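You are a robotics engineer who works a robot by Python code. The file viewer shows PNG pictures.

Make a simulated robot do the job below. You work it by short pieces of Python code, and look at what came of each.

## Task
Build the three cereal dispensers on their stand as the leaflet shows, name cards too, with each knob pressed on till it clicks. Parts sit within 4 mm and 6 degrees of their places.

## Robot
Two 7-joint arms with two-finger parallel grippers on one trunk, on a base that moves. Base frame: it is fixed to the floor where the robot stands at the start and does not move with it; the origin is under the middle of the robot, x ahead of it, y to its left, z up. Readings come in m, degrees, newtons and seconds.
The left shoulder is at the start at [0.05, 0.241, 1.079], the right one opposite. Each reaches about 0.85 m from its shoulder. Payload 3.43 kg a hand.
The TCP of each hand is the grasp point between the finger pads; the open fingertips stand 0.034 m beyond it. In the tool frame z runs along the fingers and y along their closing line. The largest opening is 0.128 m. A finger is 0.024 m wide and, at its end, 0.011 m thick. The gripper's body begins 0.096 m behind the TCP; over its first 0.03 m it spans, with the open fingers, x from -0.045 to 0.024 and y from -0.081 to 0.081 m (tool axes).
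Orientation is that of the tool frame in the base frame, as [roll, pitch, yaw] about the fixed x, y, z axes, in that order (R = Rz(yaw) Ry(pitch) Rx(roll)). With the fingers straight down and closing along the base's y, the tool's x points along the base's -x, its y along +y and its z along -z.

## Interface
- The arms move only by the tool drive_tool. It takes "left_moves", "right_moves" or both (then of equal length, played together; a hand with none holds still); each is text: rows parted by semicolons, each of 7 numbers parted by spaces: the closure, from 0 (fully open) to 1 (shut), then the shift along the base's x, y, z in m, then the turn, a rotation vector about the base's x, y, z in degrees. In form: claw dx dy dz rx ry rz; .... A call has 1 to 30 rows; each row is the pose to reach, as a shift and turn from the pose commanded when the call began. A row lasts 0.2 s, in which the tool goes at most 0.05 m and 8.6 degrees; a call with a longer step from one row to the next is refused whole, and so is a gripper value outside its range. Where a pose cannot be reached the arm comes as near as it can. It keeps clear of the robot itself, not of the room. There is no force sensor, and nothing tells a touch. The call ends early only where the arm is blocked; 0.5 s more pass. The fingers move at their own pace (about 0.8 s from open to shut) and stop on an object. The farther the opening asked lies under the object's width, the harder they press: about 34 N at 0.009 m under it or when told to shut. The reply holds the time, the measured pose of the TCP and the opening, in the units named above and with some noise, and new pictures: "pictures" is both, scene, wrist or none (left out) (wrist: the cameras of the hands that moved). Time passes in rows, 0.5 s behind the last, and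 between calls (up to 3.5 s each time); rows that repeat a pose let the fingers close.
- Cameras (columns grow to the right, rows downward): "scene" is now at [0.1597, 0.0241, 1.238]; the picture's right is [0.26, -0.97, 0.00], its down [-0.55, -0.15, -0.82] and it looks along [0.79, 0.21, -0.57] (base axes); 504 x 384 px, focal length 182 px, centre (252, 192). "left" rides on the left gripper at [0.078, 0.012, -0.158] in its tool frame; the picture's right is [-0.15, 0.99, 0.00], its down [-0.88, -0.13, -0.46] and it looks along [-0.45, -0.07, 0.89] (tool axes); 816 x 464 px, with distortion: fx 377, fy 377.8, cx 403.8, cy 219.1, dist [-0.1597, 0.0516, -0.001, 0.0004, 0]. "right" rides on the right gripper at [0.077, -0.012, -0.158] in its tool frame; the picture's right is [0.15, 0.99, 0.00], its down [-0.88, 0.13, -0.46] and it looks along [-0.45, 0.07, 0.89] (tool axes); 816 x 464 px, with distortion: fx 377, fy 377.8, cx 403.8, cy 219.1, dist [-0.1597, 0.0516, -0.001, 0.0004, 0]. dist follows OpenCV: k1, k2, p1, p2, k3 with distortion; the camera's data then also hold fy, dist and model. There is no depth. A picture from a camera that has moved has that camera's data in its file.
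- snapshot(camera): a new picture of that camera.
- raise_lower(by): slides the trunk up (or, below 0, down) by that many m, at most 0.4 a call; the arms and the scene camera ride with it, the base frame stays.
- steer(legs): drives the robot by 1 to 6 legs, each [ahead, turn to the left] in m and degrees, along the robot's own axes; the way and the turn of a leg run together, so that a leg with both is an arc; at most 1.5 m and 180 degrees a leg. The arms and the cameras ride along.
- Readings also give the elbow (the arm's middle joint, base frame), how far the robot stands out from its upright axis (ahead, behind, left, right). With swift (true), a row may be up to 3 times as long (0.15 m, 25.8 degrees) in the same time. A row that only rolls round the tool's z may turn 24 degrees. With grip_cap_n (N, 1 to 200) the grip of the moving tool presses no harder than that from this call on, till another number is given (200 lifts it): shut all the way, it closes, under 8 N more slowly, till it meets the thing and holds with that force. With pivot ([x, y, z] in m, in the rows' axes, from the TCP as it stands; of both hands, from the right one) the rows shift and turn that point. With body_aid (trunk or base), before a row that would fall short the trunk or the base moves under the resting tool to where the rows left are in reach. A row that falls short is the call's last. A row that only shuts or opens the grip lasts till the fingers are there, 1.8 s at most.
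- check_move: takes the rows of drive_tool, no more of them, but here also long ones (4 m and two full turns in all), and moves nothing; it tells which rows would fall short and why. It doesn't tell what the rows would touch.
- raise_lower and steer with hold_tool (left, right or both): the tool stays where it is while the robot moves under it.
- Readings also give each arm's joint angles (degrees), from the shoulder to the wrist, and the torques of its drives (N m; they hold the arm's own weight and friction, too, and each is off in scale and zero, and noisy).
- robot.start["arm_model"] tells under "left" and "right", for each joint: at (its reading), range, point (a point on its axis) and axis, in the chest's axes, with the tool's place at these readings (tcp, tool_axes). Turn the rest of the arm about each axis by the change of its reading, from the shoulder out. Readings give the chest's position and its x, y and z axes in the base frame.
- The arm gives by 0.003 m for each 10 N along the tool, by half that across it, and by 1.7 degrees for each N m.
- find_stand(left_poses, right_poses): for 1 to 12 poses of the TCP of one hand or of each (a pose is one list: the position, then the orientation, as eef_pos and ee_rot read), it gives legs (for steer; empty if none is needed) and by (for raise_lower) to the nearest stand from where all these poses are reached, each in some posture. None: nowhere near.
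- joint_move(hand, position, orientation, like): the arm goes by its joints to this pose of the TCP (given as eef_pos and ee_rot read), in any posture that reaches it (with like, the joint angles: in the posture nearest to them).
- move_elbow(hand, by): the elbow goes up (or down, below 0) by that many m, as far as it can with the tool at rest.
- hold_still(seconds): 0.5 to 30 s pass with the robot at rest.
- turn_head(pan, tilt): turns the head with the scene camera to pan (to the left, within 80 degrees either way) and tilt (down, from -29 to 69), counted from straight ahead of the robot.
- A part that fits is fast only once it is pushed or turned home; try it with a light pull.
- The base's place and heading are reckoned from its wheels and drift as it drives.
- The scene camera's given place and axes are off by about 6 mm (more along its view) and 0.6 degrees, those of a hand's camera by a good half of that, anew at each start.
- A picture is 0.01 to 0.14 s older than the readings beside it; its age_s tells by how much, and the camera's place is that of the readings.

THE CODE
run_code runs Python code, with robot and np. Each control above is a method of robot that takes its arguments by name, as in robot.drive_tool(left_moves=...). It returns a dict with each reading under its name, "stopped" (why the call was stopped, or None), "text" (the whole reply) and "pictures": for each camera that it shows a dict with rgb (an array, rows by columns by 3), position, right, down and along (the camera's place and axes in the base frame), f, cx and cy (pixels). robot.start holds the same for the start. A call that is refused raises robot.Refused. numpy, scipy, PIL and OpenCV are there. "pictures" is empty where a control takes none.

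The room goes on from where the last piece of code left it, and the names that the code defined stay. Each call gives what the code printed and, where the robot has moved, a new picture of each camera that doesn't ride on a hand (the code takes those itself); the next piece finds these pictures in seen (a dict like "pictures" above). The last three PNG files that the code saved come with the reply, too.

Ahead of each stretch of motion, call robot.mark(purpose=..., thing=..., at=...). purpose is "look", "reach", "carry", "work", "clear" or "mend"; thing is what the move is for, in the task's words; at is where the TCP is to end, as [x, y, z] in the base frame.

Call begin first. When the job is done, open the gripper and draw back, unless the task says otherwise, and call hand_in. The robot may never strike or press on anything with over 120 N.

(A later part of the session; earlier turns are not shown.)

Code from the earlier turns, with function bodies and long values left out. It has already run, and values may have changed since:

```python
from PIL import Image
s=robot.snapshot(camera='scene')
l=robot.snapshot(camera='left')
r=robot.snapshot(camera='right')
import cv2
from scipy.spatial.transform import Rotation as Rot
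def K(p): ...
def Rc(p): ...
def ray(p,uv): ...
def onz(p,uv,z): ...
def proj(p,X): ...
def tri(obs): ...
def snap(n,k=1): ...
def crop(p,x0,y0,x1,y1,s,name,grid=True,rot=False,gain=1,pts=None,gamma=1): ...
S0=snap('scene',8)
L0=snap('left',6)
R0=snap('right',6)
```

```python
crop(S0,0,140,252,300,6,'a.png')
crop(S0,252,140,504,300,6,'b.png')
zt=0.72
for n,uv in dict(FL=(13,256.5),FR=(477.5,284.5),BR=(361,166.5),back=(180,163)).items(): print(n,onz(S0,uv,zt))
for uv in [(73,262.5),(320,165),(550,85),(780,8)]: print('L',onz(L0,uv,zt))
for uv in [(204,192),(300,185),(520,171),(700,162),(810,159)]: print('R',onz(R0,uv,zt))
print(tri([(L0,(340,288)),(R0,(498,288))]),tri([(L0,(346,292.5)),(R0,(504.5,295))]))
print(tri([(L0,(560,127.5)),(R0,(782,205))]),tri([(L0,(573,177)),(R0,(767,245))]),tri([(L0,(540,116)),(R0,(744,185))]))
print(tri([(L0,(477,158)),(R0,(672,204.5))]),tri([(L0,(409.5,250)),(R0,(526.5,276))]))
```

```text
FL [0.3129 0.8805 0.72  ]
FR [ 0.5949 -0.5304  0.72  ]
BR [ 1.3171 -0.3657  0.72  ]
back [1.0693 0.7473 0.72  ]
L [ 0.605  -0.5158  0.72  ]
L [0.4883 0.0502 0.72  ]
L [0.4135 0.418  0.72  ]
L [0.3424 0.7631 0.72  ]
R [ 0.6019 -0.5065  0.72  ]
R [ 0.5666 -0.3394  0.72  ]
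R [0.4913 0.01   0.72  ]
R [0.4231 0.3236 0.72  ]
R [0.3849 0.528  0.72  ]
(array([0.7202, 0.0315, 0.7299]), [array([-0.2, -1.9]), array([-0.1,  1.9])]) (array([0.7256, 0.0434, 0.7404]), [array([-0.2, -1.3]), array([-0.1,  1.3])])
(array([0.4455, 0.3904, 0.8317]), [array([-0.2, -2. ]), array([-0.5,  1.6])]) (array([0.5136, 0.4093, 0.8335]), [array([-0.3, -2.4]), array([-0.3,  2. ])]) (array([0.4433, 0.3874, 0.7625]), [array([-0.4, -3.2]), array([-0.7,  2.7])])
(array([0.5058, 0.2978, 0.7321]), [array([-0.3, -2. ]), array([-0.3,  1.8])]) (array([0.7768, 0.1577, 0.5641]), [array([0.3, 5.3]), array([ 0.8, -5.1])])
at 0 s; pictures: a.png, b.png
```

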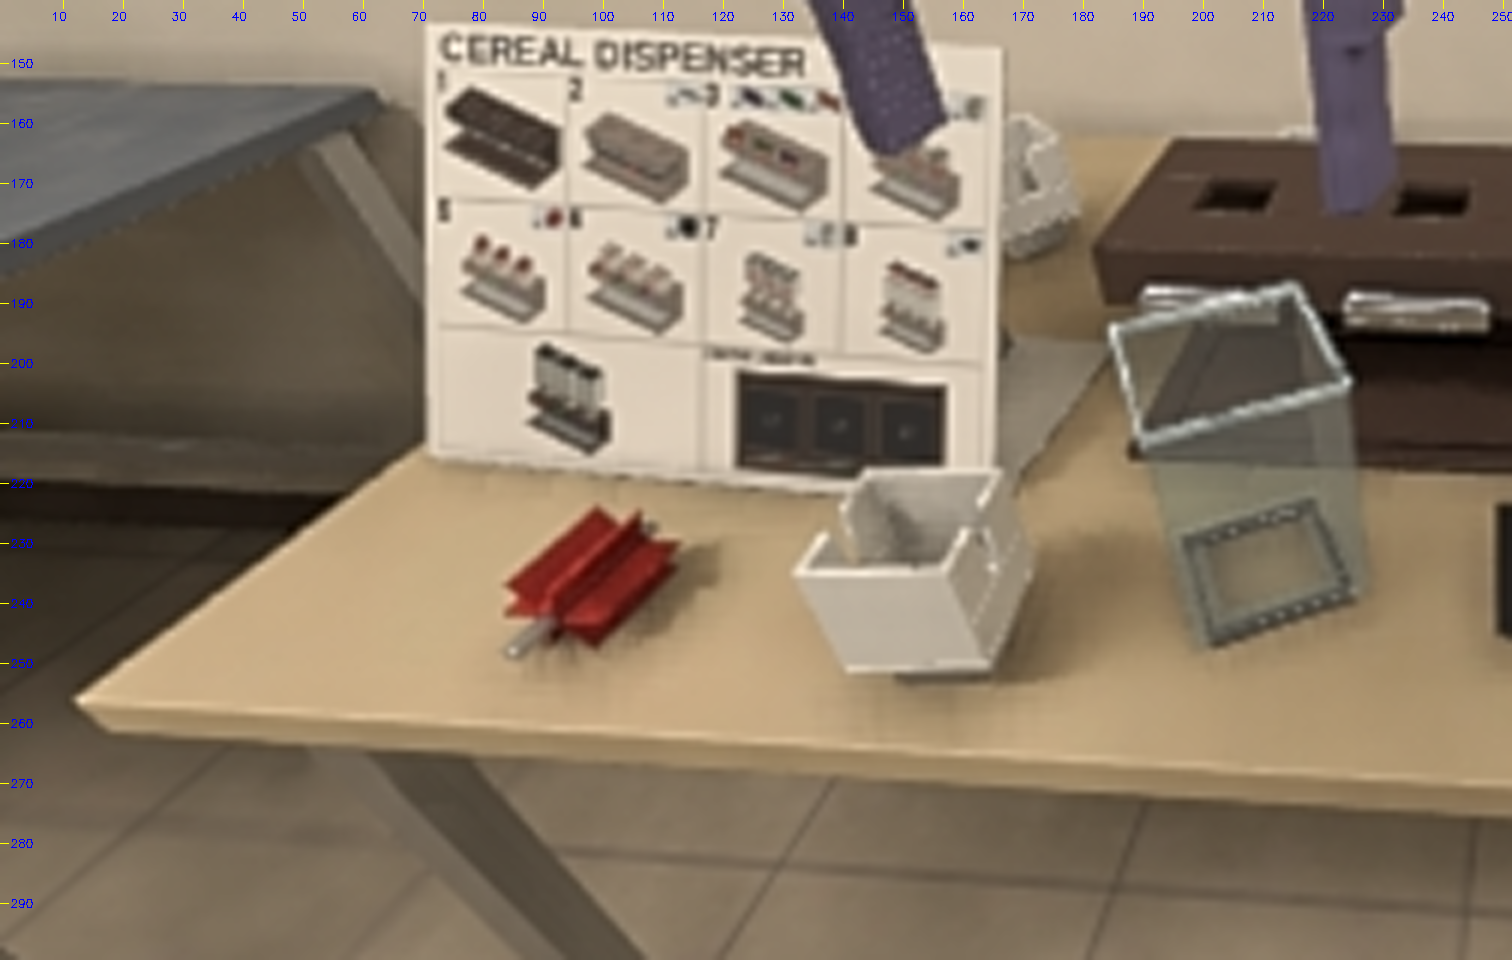

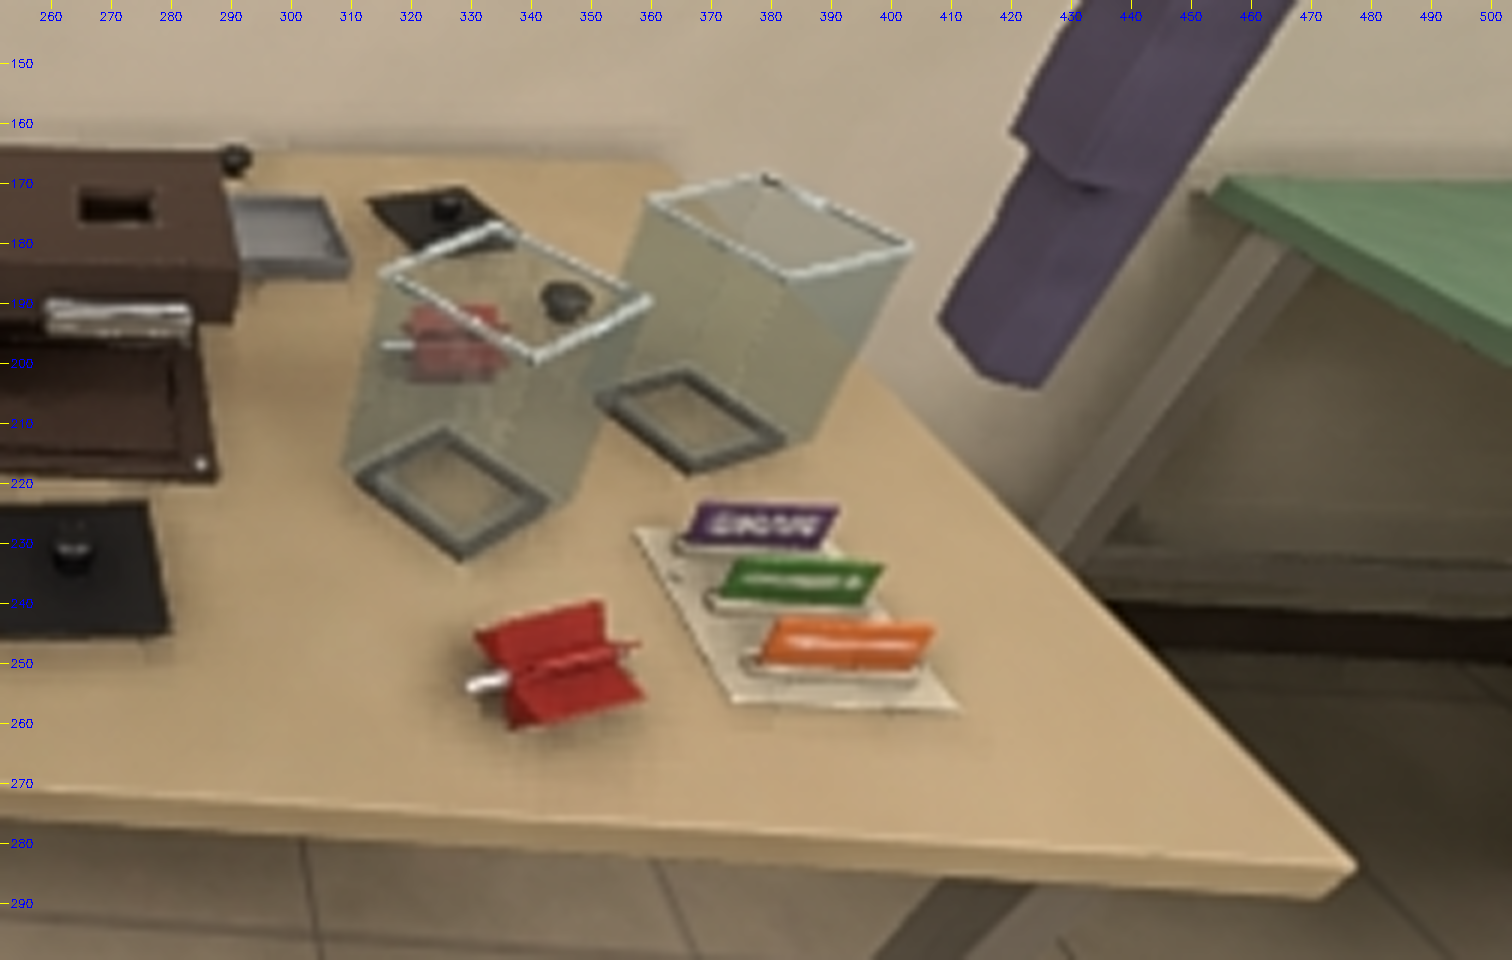

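```python
TH=np.radians(11.6)
def Rz(a): return Rot.from_euler('z',a,degrees=True).as_matrix()
RT=Rz(11.6)
def T(X): return np.array(X)@RT      # base->table axes
def B(X): return np.array(X)@RT.T
zt=0.725
for n,uv,z in [('trayFR',(310,184),.74),('trayBR',(305,172.3),.74),('lid2',(326,177),.74),('knobA',(290.5,166.5),.735),('knobB',(346,190),.735),('pad3',(327,196.5),.755),('pad2',(344,250),.755),('pad1',(98,236),.755),('hous1',(151,226),.83),('hous2',(169,163),.83),('hous3',(216,161.5),.83),('hop1',(205,199),.89),('hop2',(337,187),.89),('hop3',(381,177),.89),('lid1',(263,234),.74),('card',(392,243),.76),('cardP',(380,223),.76),
 ('standbaseFR',(287.5,219),.735),('standbaseFL',(188,215),.735),('green',(456,169),.72),('green2',(503,193),.72),('blue',(61,155),.72),('blue2',(0,179),.72),('leafBL',(71,216),zt),('leafBR',(165,222),zt)]:
    print(n,T(onz(S0,uv,z)))
X,e=tri([(S0,(182,180.5)),(R0,(756,337))]);print('stand top FL',T(X),e)
for uv in [(182,180.5),(291.5,183),(288,164.5),(195.5,163),(205.5,172.3),(238,173),(271,174)]: print(T(onz(S0,uv,X[2])))
X,e=tri([(S0,(166,147.5)),(L0,(696,355))]);print('leaf TR',T(X),e)
print(T(tri([(L0,(593,180)),(R0,(750,247))])[0]))
print(T(onz(R0,(772,402),.83)))
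print(onz(L0,(235,5),0.1),onz(R0,(575,2),0.1))
```

```text
trayFR [ 0.9607 -0.2565  0.74  ]
trayBR [ 1.0837 -0.2531  0.74  ]
lid2 [ 1.0373 -0.3571  0.74  ]
knobA [ 1.1608 -0.1812  0.735 ]
knobB [ 0.9238 -0.424   0.735 ]
pad3 [ 0.8357 -0.304   0.755 ]
pad2 [ 0.5469 -0.2785  0.755 ]
pad1 [0.5555 0.5457 0.755 ]
hous1 [0.5423 0.3265 0.83  ]
hous2 [0.9743 0.461  0.83  ]
hous3 [1.0057 0.2274 0.83  ]
hop1 [0.6106 0.1672 0.89  ]
hop2 [ 0.7058 -0.2715  0.89  ]
hop3 [ 0.7858 -0.4596  0.89  ]
lid1 [ 0.612  -0.0211  0.74  ]
card [ 0.5803 -0.4421  0.76  ]
cardP [ 0.6728 -0.4502  0.76  ]
standbaseFR [ 0.7007 -0.1177  0.735 ]
standbaseFL [0.7001 0.2854 0.735 ]
green [ 1.217  -1.1833  0.72  ]
green2 [ 0.9658 -1.1987  0.72  ]
blue [1.2719 1.3965 0.72  ]
blue2 [0.9428 1.4336 0.72  ]
leafBL [0.676  0.7722 0.725 ]
leafBR [0.665  0.3683 0.725 ]
stand top FL [0.7196 0.2837 0.8902] [array([-0.2, -0.5]), array([-1.1, -1.2])]
[0.7158 0.2815 0.8902]
[ 0.7224 -0.1169  0.8902]
[ 0.8705 -0.1194  0.8902]
[0.8612 0.2776 0.8902]
[0.7821 0.2123 0.8902]
[0.7841 0.0837 0.8902]
[ 0.7838 -0.0452  0.8902]
leaf TR [0.8573 0.3936 0.9565] [array([-1.3,  0.5]), array([-2.7,  3. ])]
[0.6366 0.3515 0.7635]
[0.9938 0.4922 0.83  ]
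[ 0.1514 -0.2646  0.1   ] [0.1462 0.2742 0.1   ]
at 0 s; pictures: none, as the robot has not moved
```

```python
robot.mark(purpose='look',thing='room between the trunk and the table',at=[0.393,0.2,1.134])
r=robot.turn_head(pan=0,tilt=56)
S1=snap('scene',4)
print({k:v for k,v in S1.items() if k!='rgb'})
crop(S1,0,0,504,384,3,'a.png')
```

```text
{'position': array([0.1442, 0.    , 1.2069]), 'right': array([ 0.0005, -1.    ,  0.    ]), 'down': array([-0.8297, -0.0005, -0.5583]), 'along': array([ 0.5583,  0.0003, -0.8297]), 'f': 182.1, 'cx': 252.0, 'cy': 192.0, 'age_s': 0.047}
at 1 s; pictures: scene, a.png
```

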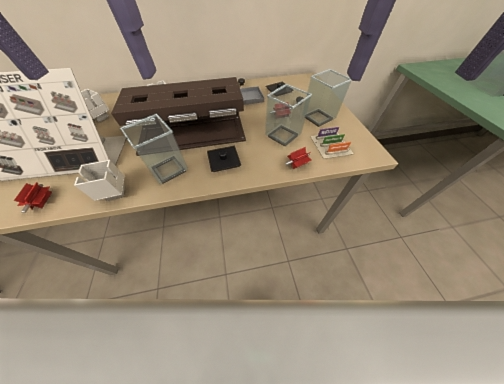

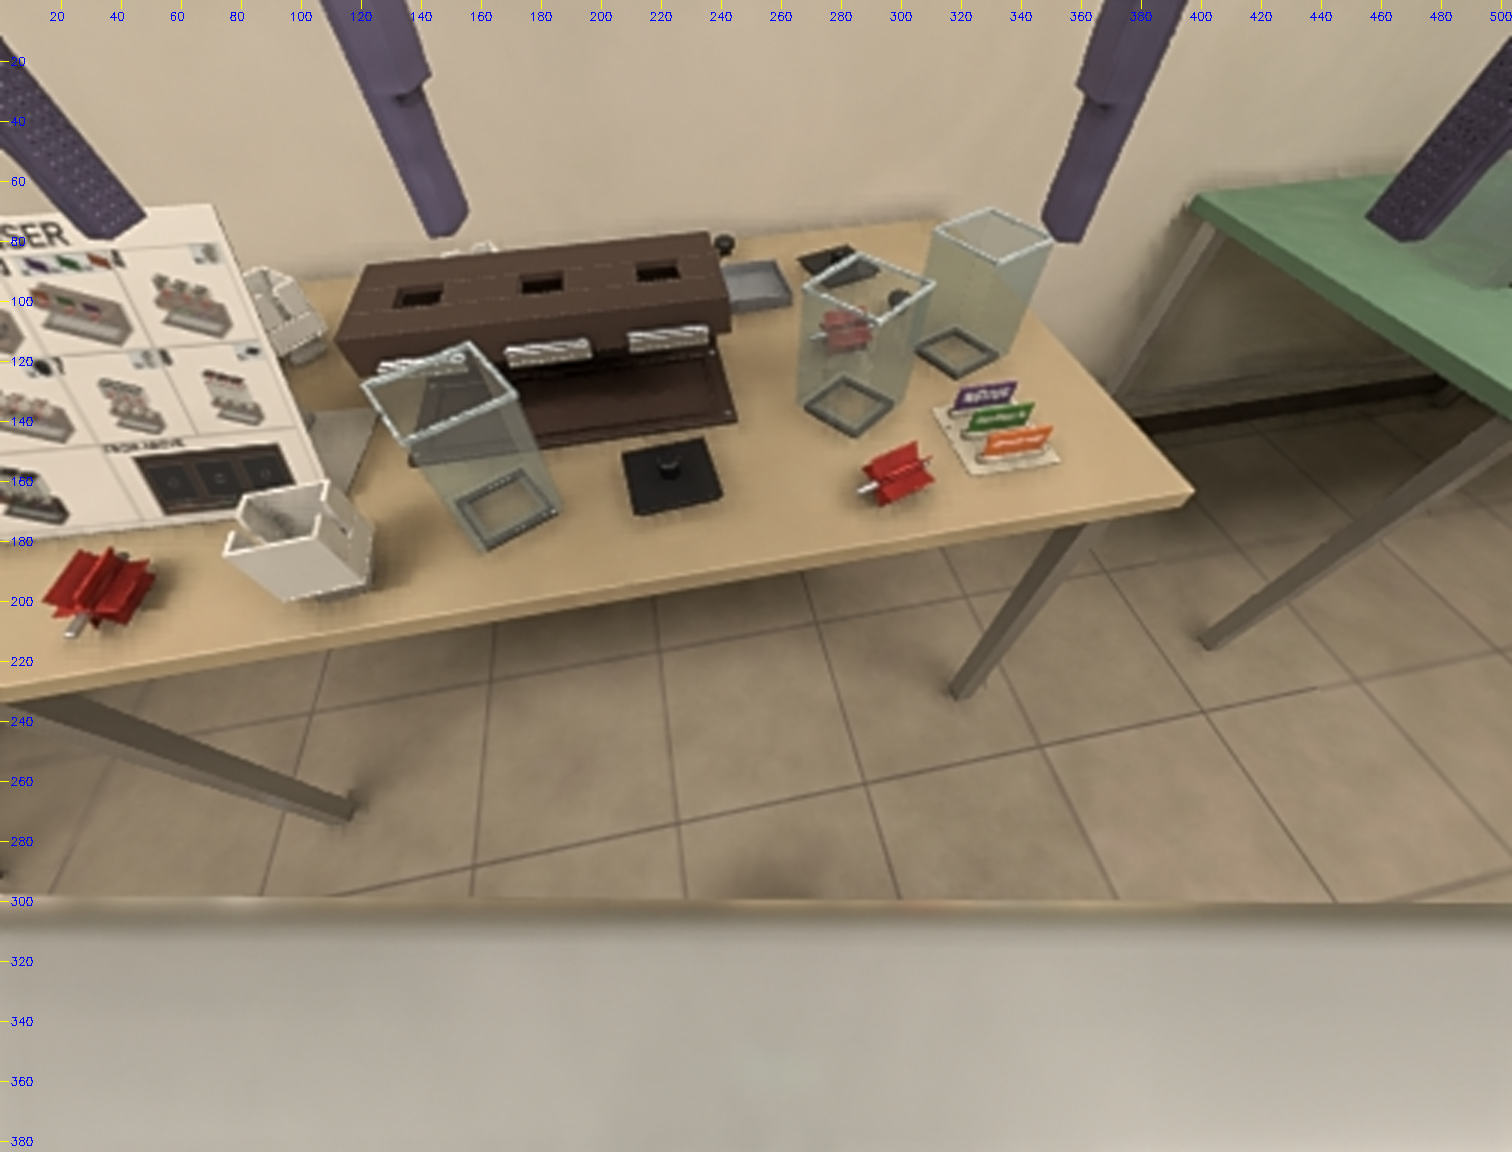

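```python
from scipy.spatial.transform import Slerp
from scipy.optimize import least_squares
AM=robot.start['arm_model']
def fk(h,q,pts=False):
    m=AM[h]; R=np.eye(3); t=np.zeros(3); P=[]
    for i in range(7):
        p=np.array(m['point'][i]); a=np.array(m['axis'][i]); a=a/np.linalg.norm(a)
        P.append(R@p+t)
        Ri=Rot.from_rotvec(a*np.radians(q[i]-m['at'][i])).as_matrix()
        t=t+R@(p-Ri@p); R=R@Ri
    X=R@np.array(m['tcp'])+t; A=R@np.array(m['tool_axes']).T
    return (X,A,np.array(P)) if pts else (X,A)
def ori(az,pitch,roll=0):
    "tool frame in table axes; fingers point to azimuth az, pitch below level; roll 0 = camera on top / far side"
    a,f=np.radians([az,pitch])
    z=np.array([np.cos(f)*np.cos(a),np.cos(f)*np.sin(a),-np.sin(f)]); x=np.array([np.sin(f)*np.cos(a),np.sin(f)*np.sin(a),np.cos(f)])
    return np.array([x,np.cross(z,x),z]).T@Rz(roll)
def eul(R): return Rot.from_matrix(R).as_euler('xyz',degrees=True)
def Reul(e): return Rot.from_euler('xyz',e,degrees=True).as_matrix()
def pose6(p,R): return [float(x) for x in np.r_[B(p),eul(RT@R)]]
for p,R in [((1.16,-.18,.76),ori(0,60)),((1.16,-.18,.76),ori(0,90)),((1.16,-.18,.76),ori(0,45)),((1.0,-.25,.76),ori(0,55))]:
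    r=robot.find_stand(right_poses=[pose6(p,R)])
    print(r['text'])
r=robot.snapshot(camera='right'); print(r.keys())
print(fk('right',[0,0,0,0,0,0,0],True))
print(fk('left',[0,0,0,0,0,0,0],True))
```

```text
legs: [[0.0, -14.0], [0.3092, 0.0], [0.0, 104.0]]
by: -0.1
legs: None
by: None
legs: [[0.0, -14.0], [0.3092, 0.0], [0.0, 104.0]]
by: -0.1
legs: [[0.0, -11.3], [0.3824, 0.0], [0.0, 26.3]]
by: 0.0
dict_keys(['stopped', 'text', 'taken', 'pictures'])
(array([ 0.05  , -0.2412, -0.846 ]), array([[-1.    , -0.    , -0.0001],
       [-0.    ,  1.    , -0.0001],
       [ 0.0001, -0.0001, -1.    ]]), array([[ 0.05  , -0.1767,  0.    ],
       [ 0.05  , -0.2411,  0.    ],
       [ 0.05  , -0.2411, -0.0931],
       [ 0.0701, -0.241 , -0.31  ],
       [ 0.05  , -0.2411, -0.406 ],
       [ 0.0501, -0.2411, -0.61  ],
       [ 0.05  , -0.2412, -0.665 ]]))
(array([ 0.0502,  0.241 , -0.846 ]), array([[-1.    ,  0.0001, -0.0001],
       [ 0.0001,  1.    , -0.    ],
       [ 0.0001, -0.    , -1.    ]]), array([[ 0.05  ,  0.1768,  0.    ],
       [ 0.05  ,  0.2412,  0.    ],
       [ 0.05  ,  0.2412, -0.093 ],
       [ 0.0701,  0.2411, -0.31  ],
       [ 0.0501,  0.2411, -0.406 ],
       [ 0.0501,  0.241 , -0.61  ],
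       [ 0.0502,  0.241 , -0.665 ]]))
at 1 s; pictures: scene
```

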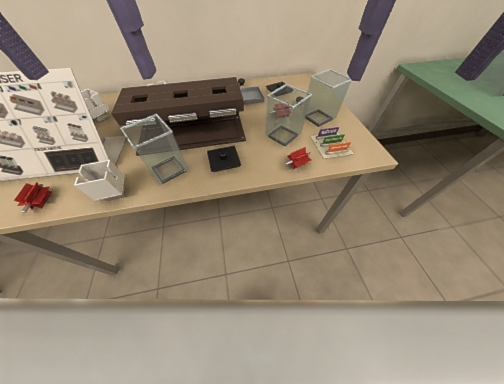

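```python
def arc(s,L,a):
    x,y,h=s; a_=np.radians(a); h_=np.radians(h)
    c=L if abs(a_)<1e-6 else 2*L/a_*np.sin(a_/2)
    return np.array([x+c*np.cos(h_+a_/2),y+c*np.sin(h_+a_/2),h+a])
s0=np.array([-0.001,-0.005,-11.6])
sol=least_squares(lambda w:(arc(arc(s0,0.05,w[0]),w[1],11.6-w[0])-[0.25,0.06,0])[:2],[30,0.2]).x
print(sol)
robot.mark(purpose='reach',thing='drip tray',at=[0.66,0.0,1.13])
r=robot.steer(legs=[[0.05,float(sol[0])],[float(sol[1]),float(11.6-sol[0])]])
print(r['text'])
S2=snap('scene',6);L2=snap('left',4);R2=snap('right',4)
crop(S2,0,0,504,384,3,'a.png');crop(L2,0,0,816,464,2,'b.png');crop(R2,0,0,816,464,2,'c.png')
```

```text
[42.8189  0.2133]
clock: 5.5
left_eef_pos: [0.5601, 0.3992, 1.1334]
left_ee_rot: [-180.0, 0.0, -167.1]
left_grip_width: 0.1281
left_joint angles: [127.4, 40.2, -86.0, 92.6, 122.4, -115.2, 61.0]
left_joint torques: [11.68, -2.3, 4.5, -1.55, -0.1, -0.2, -0.16]
left_elbow: [0.3665, 0.5852, 1.2314]
right_eef_pos: [0.652, 0.0155, 1.1275]
right_ee_rot: [180.0, -0.1, -167.2]
right_grip_width: 0.1282
right_joint angles: [125.3, 39.1, -84.2, 92.5, -58.8, 115.2, -118.0]
right_joint torques: [9.16, -0.77, 4.45, -2.09, 0.12, 0.01, 0.17]
right_elbow: [0.5647, -0.2382, 1.227]
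trunk travel left (down, up): [-0.25, 0.151]
robot x, y, heading: [0.2203, 0.1169, 12.6]
stands out: [0.442, 0.28, 0.49, 0.486]
chest position: [0.2239, 0.1156, 1.0786]
chest axes: [[0.9746, 0.224, -0.0002], [-0.224, 0.9746, 0.0002], [0.0002, -0.0001, 1.0]]
head pan, tilt: [0.0, 56.1]
at 5 s; pictures: scene, a.png, b.png, c.png
```

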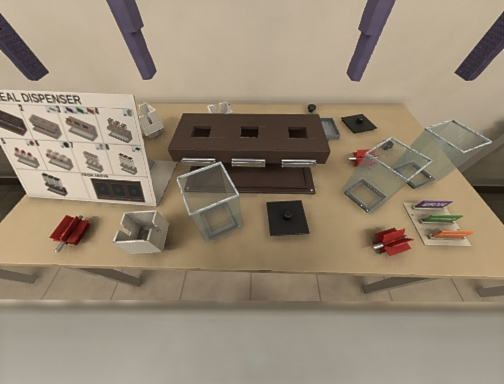

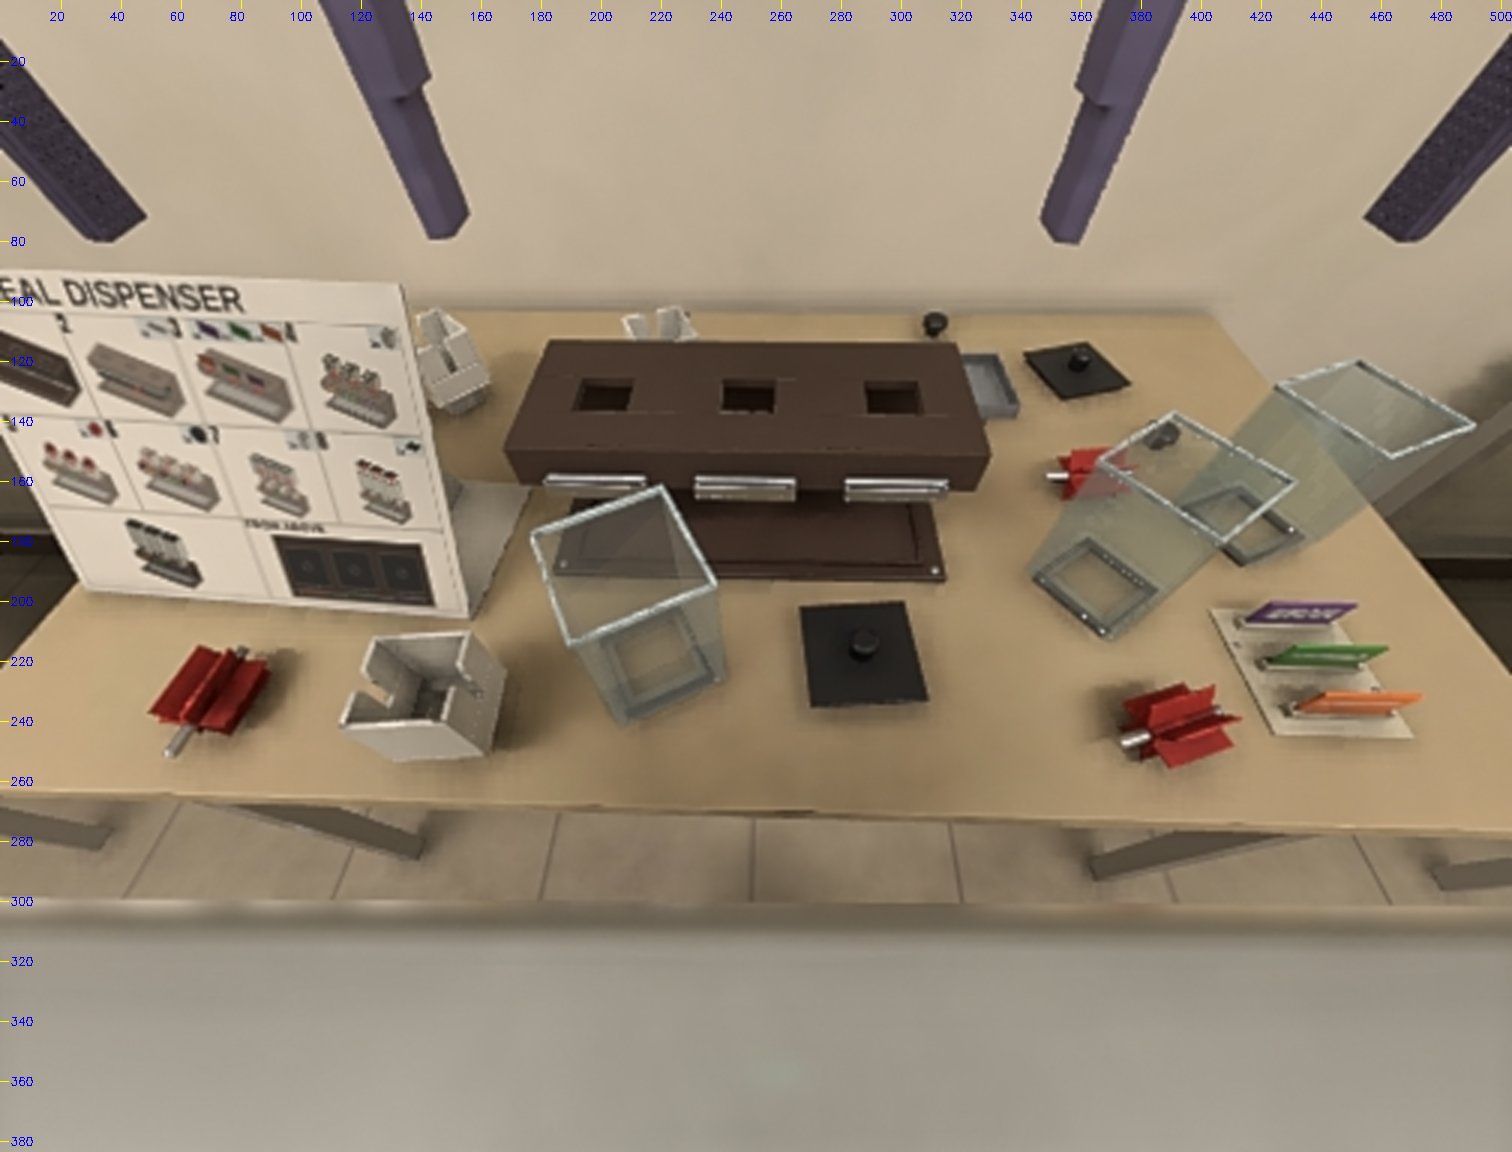

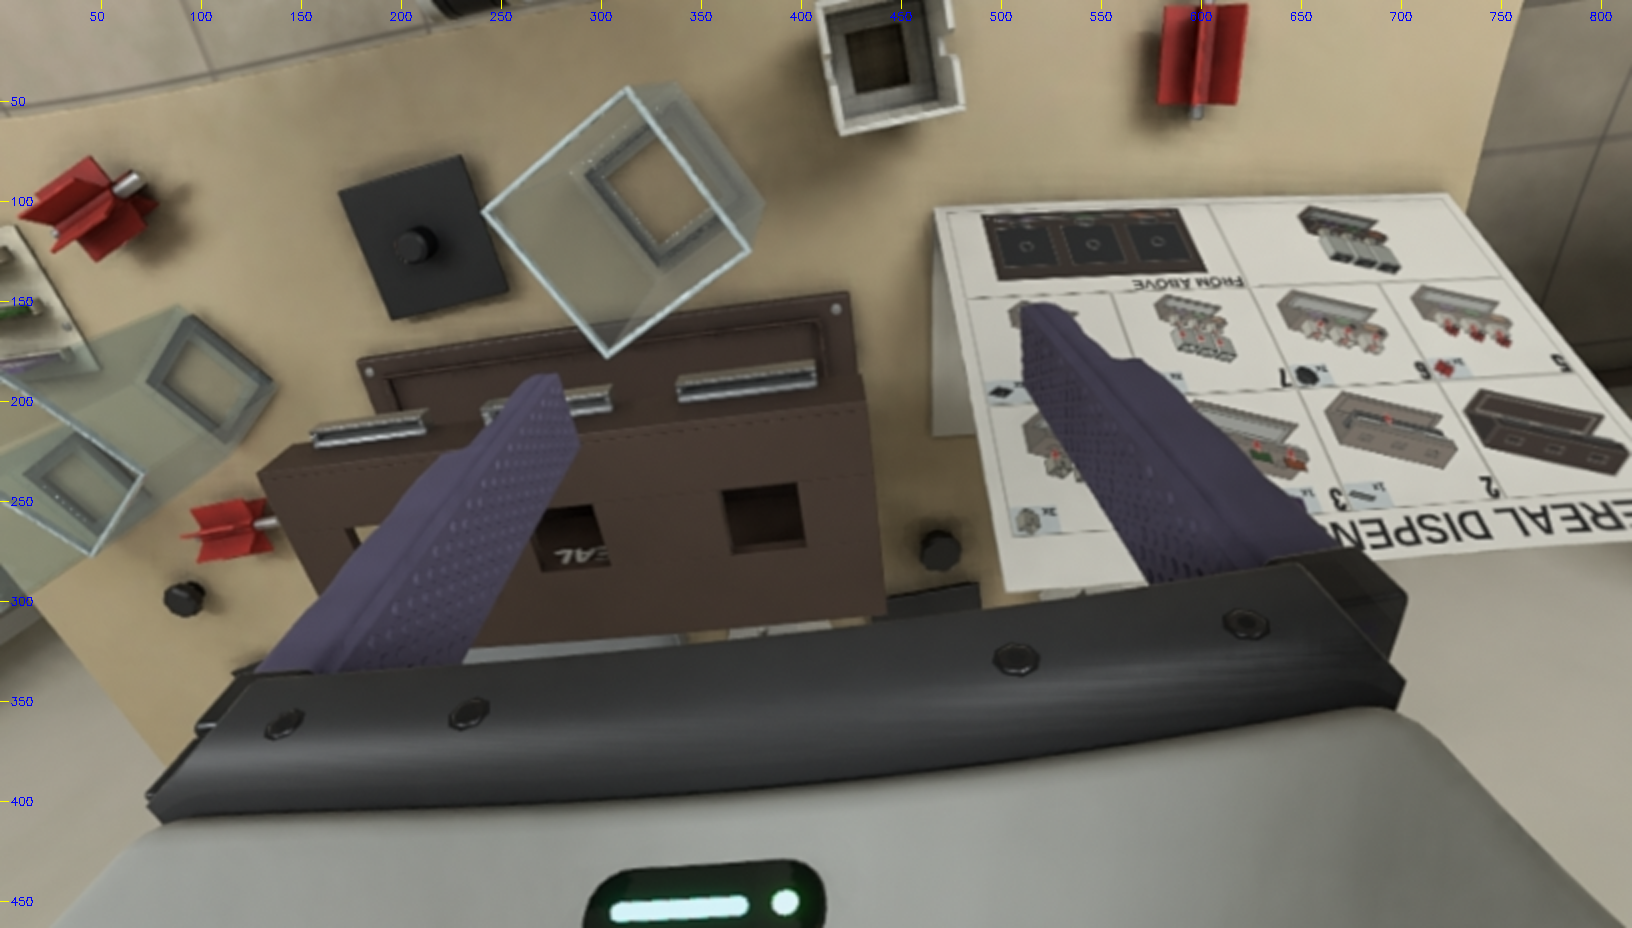

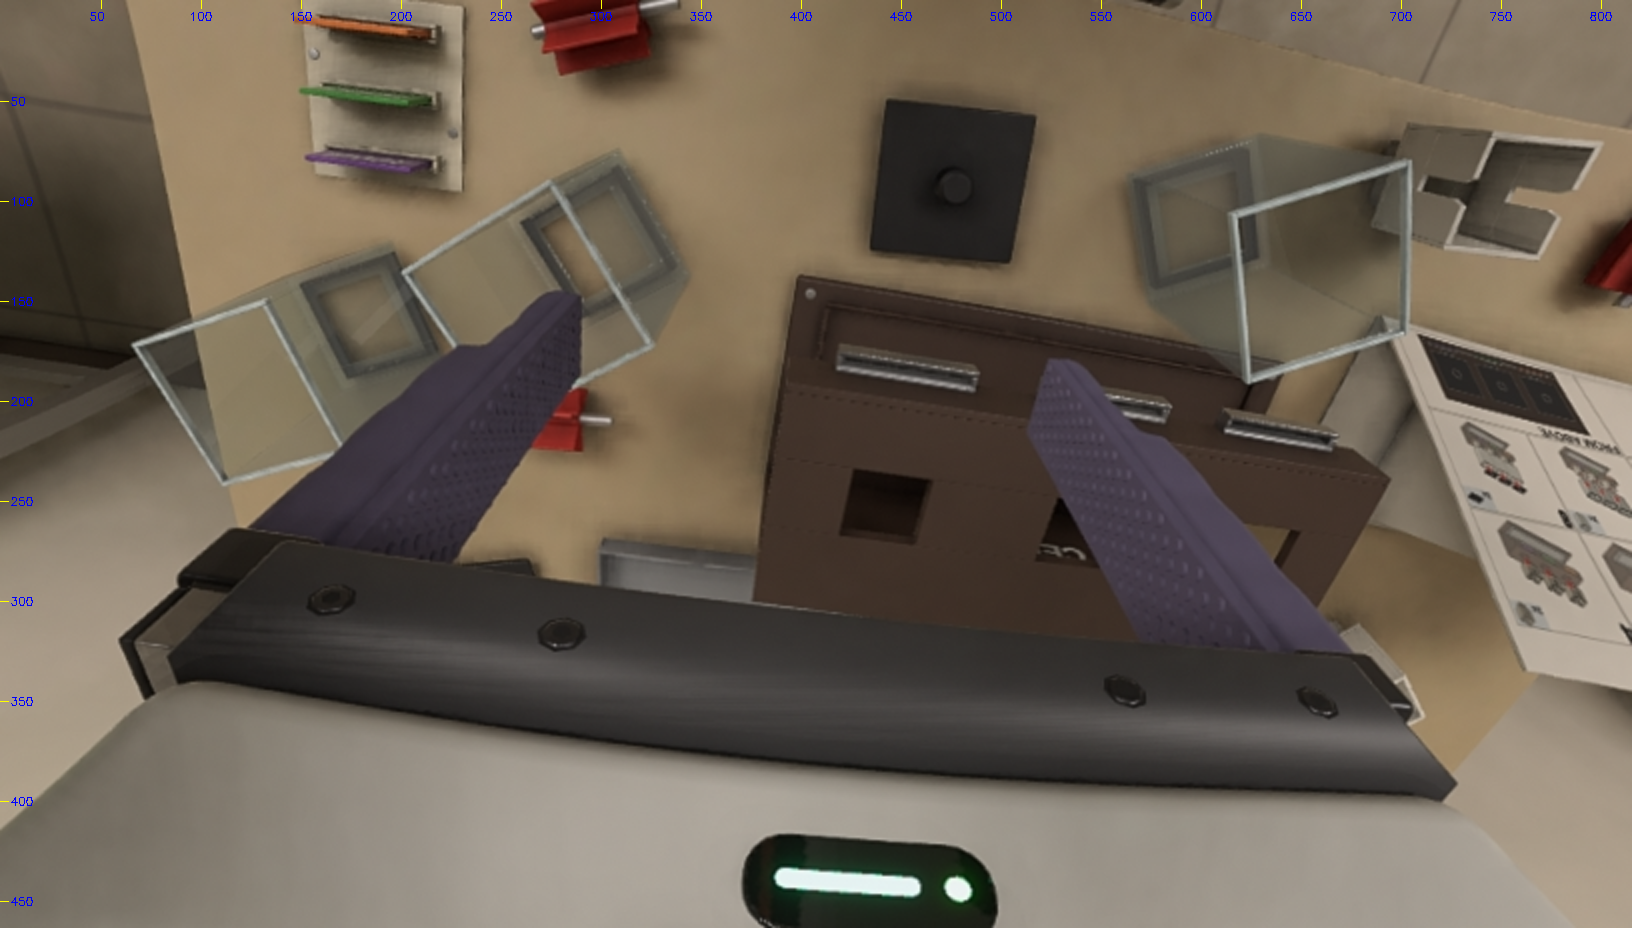

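```python
def plane_view(p,O,ex,ey,W,H,res,name=None):
    xs=np.arange(0,W,res);ys=np.arange(0,H,res)
    G=np.array(O)+xs[None,:,None]*np.array(ex)+ys[:,None,None]*np.array(ey)
    c=(G.reshape(-1,3)-np.array(p['position']))@Rc(p)
    x=c[:,0]/c[:,2];y=c[:,1]/c[:,2];d=p.get('dist',np.zeros(5));r2=x*x+y*y
    k=1+d[0]*r2+d[1]*r2*r2
    xd=x*k+2*d[2]*x*y+d[3]*(r2+2*x*x);yd=y*k+d[2]*(r2+2*y*y)+2*d[3]*x*y
    mx=(p['f']*xd+p['cx']).reshape(len(ys),len(xs)).astype(np.float32);my=(p.get('fy',p['f'])*yd+p['cy']).reshape(len(ys),len(xs)).astype(np.float32)
    im=cv2.remap(p['rgb'],mx,my,cv2.INTER_LANCZOS4)
    if name: Image.fromarray(im).save(name)
    return im
L2=snap('left',12)
a,e=tri([(S2,(156,205)),(L2,(467,104)),(R2,(691,157))]);print(T(a),e)
b,e=tri([(S2,(27,196)),(L2,(724,96))]);print(T(b),e)
c,e=tri([(S2,(133.5,94.5)),(L2,(502,295)),(R2,(762,333))]);print(T(c),e)
ex=(a-b)/np.linalg.norm(a-b);ey=(a-c);H=np.linalg.norm(ey);ey-=ex*(ey@ex);ey/=np.linalg.norm(ey)
W=np.linalg.norm(a-b);print(W,H)
im=plane_view(L2,c-ex*(W+.01)-ey*0.01,ex,ey,W+.02,H+.02,0.00027,'a.png')
crop(L2,640,180,816,270,9,'b.png',rot=True)
crop(L2,560,95,790,200,7,'c.png',rot=True)
```

```text
[0.6533 0.367  0.7326] [array([-0.2, -0.7]), array([-0.1, -4.2]), array([-1.7,  2.1])]
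[0.6836 0.7934 0.7183] [array([ 1.2, -0.5]), array([ 1.5, -1.5])]
[0.7999 0.3564 0.9869] [array([-1.4, -1.3]), array([-1.1, -4.7]), array([-2.4,  2.1])]
0.4277256293711807 0.293760215335867
at 5 s; pictures: a.png, b.png, c.png
```

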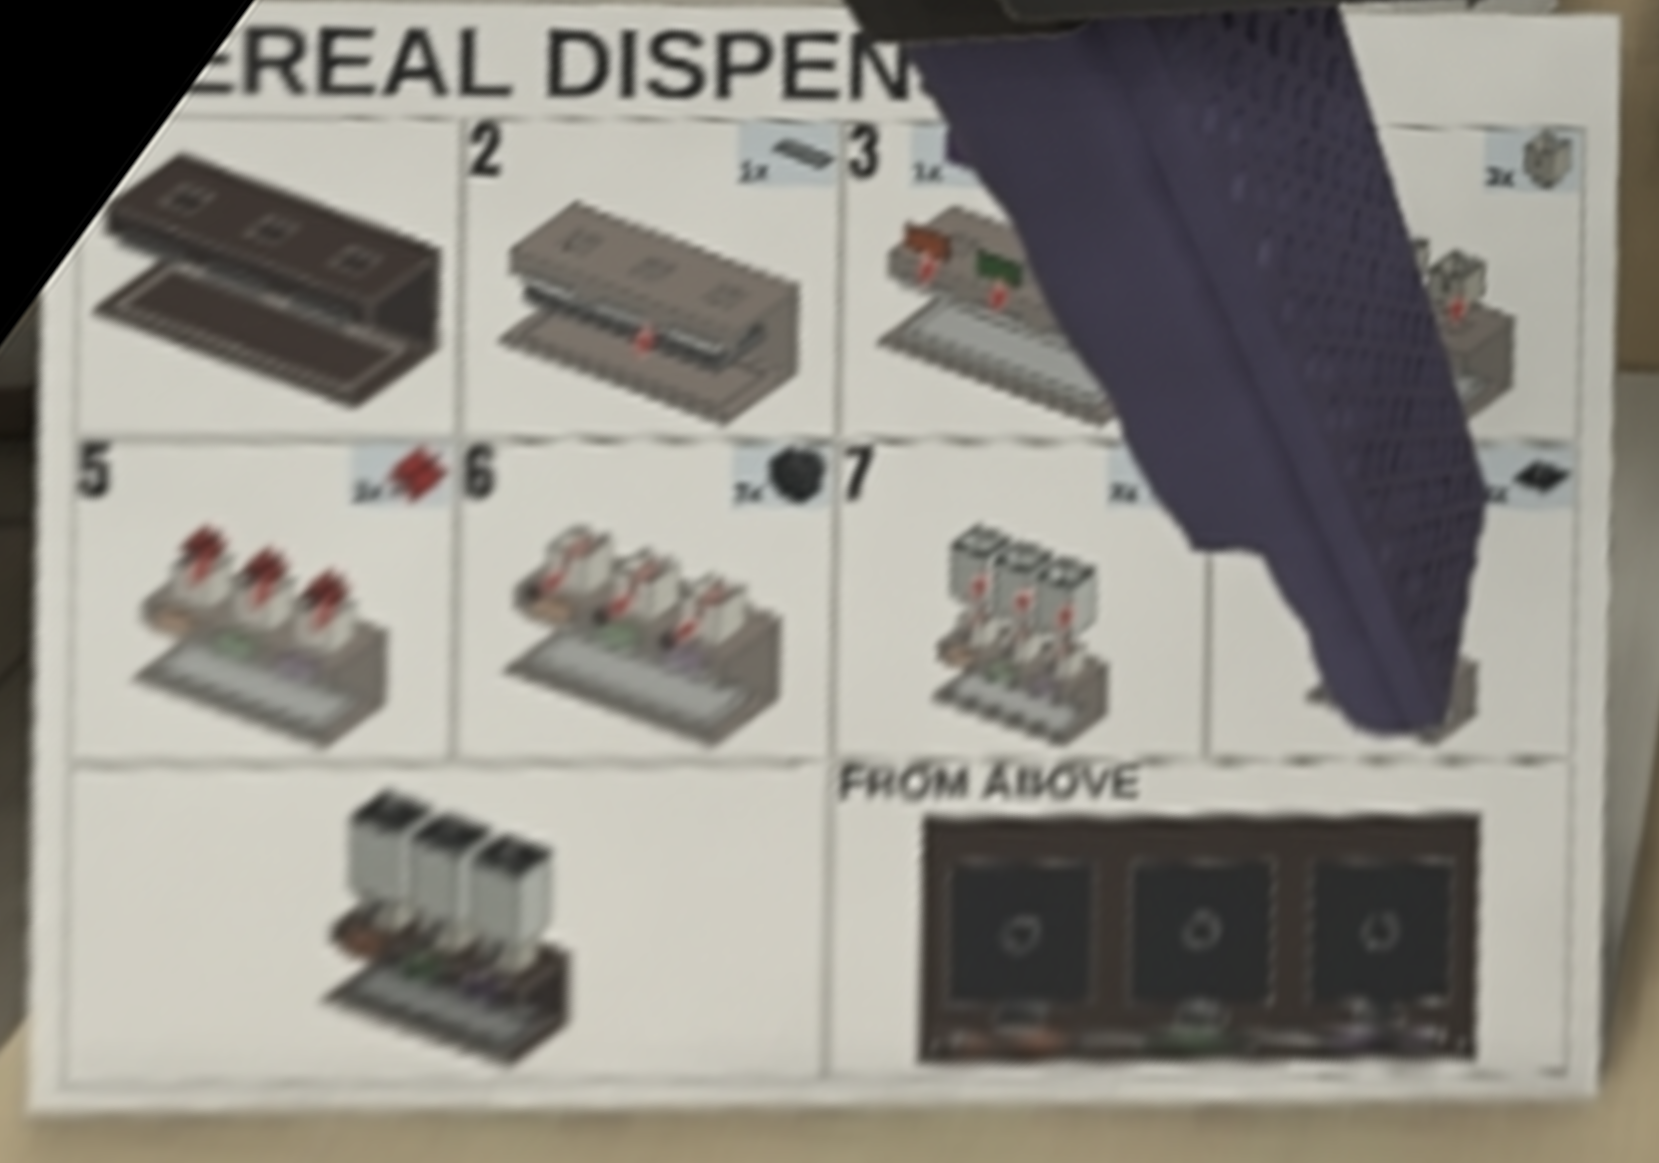

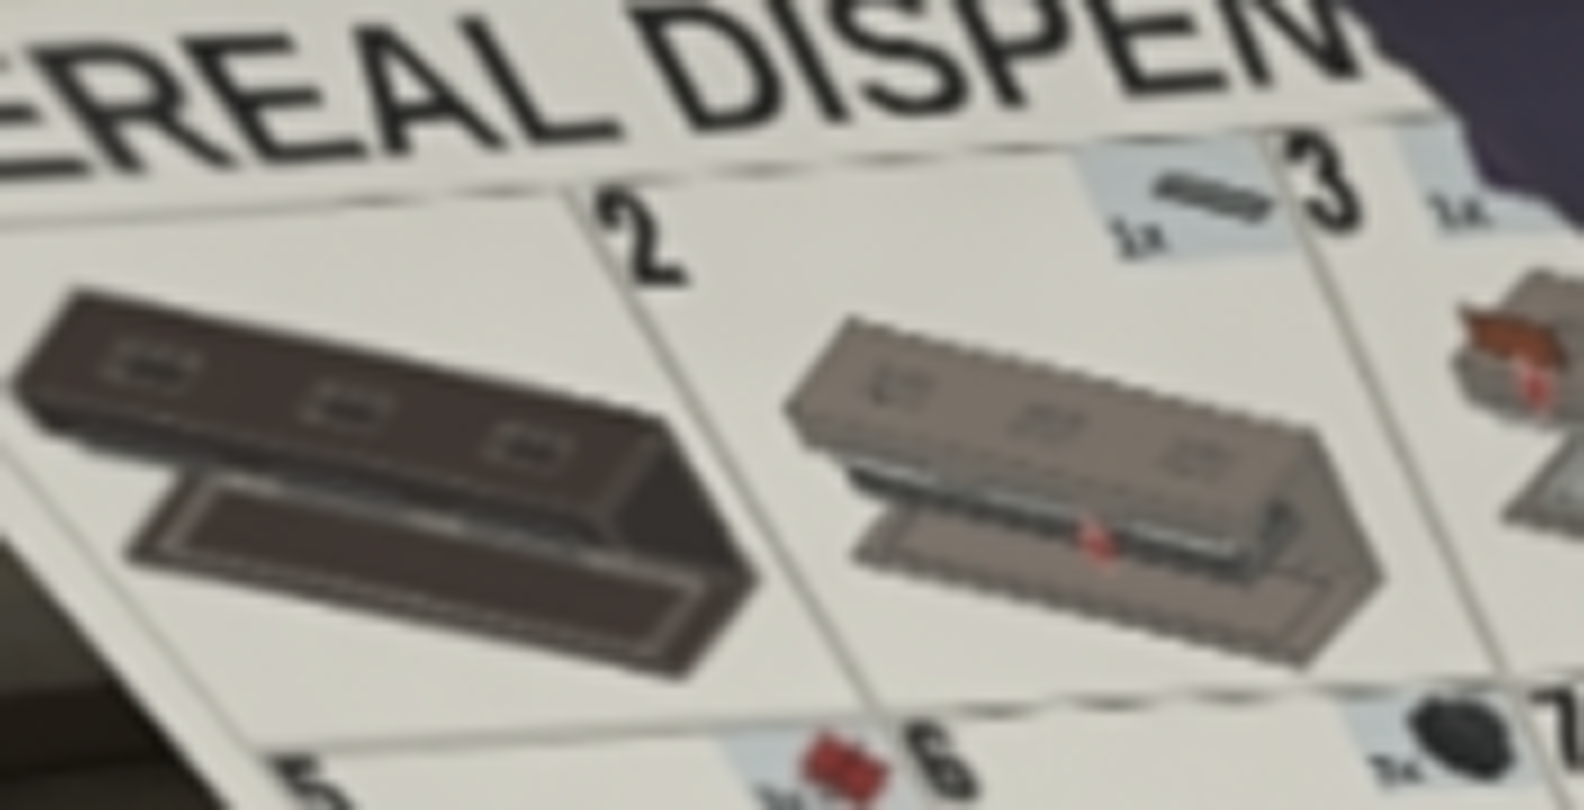

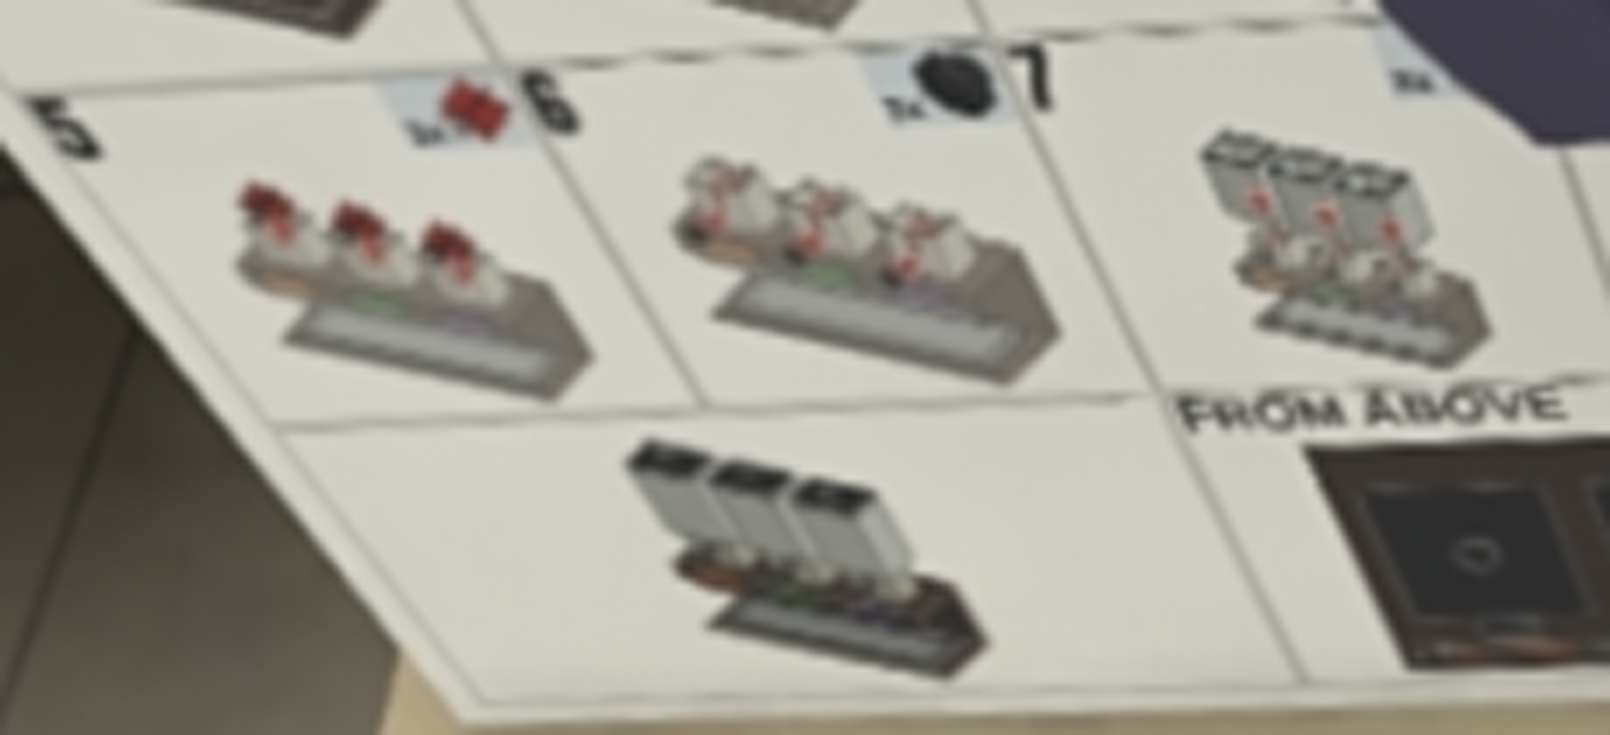

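```python
ps=[robot.snapshot(camera='right')['pictures']['right'] for i in range(6)]
for p in ps: print(p['position'],p['right'],p['along'])
R2=snap('right',10)
crop(R2,370,120,720,330,4.5,'a.png',gamma=0.7)
crop(L2,110,130,500,340,4,'b.png',gamma=0.7)
crop(S2,160,95,350,210,8,'c.png',gamma=0.7)
```

```text
[ 0.5794 -0.0134  1.2873] [-0.364   0.9314  0.0001] [ 0.4222  0.1651 -0.8913]
[ 0.5794 -0.0134  1.2873] [-0.364   0.9314  0.0001] [ 0.4222  0.1651 -0.8913]
[ 0.5794 -0.0134  1.2873] [-0.364   0.9314  0.0001] [ 0.4222  0.1651 -0.8913]
[ 0.5794 -0.0134  1.2873] [-0.364   0.9314  0.0001] [ 0.4222  0.1651 -0.8913]
[ 0.5794 -0.0134  1.2873] [-0.364   0.9314  0.0001] [ 0.4222  0.1651 -0.8913]
[ 0.5794 -0.0134  1.2873] [-0.364   0.9314  0.0001] [ 0.4222  0.1651 -0.8913]
at 5 s; pictures: a.png, b.png, c.png
```

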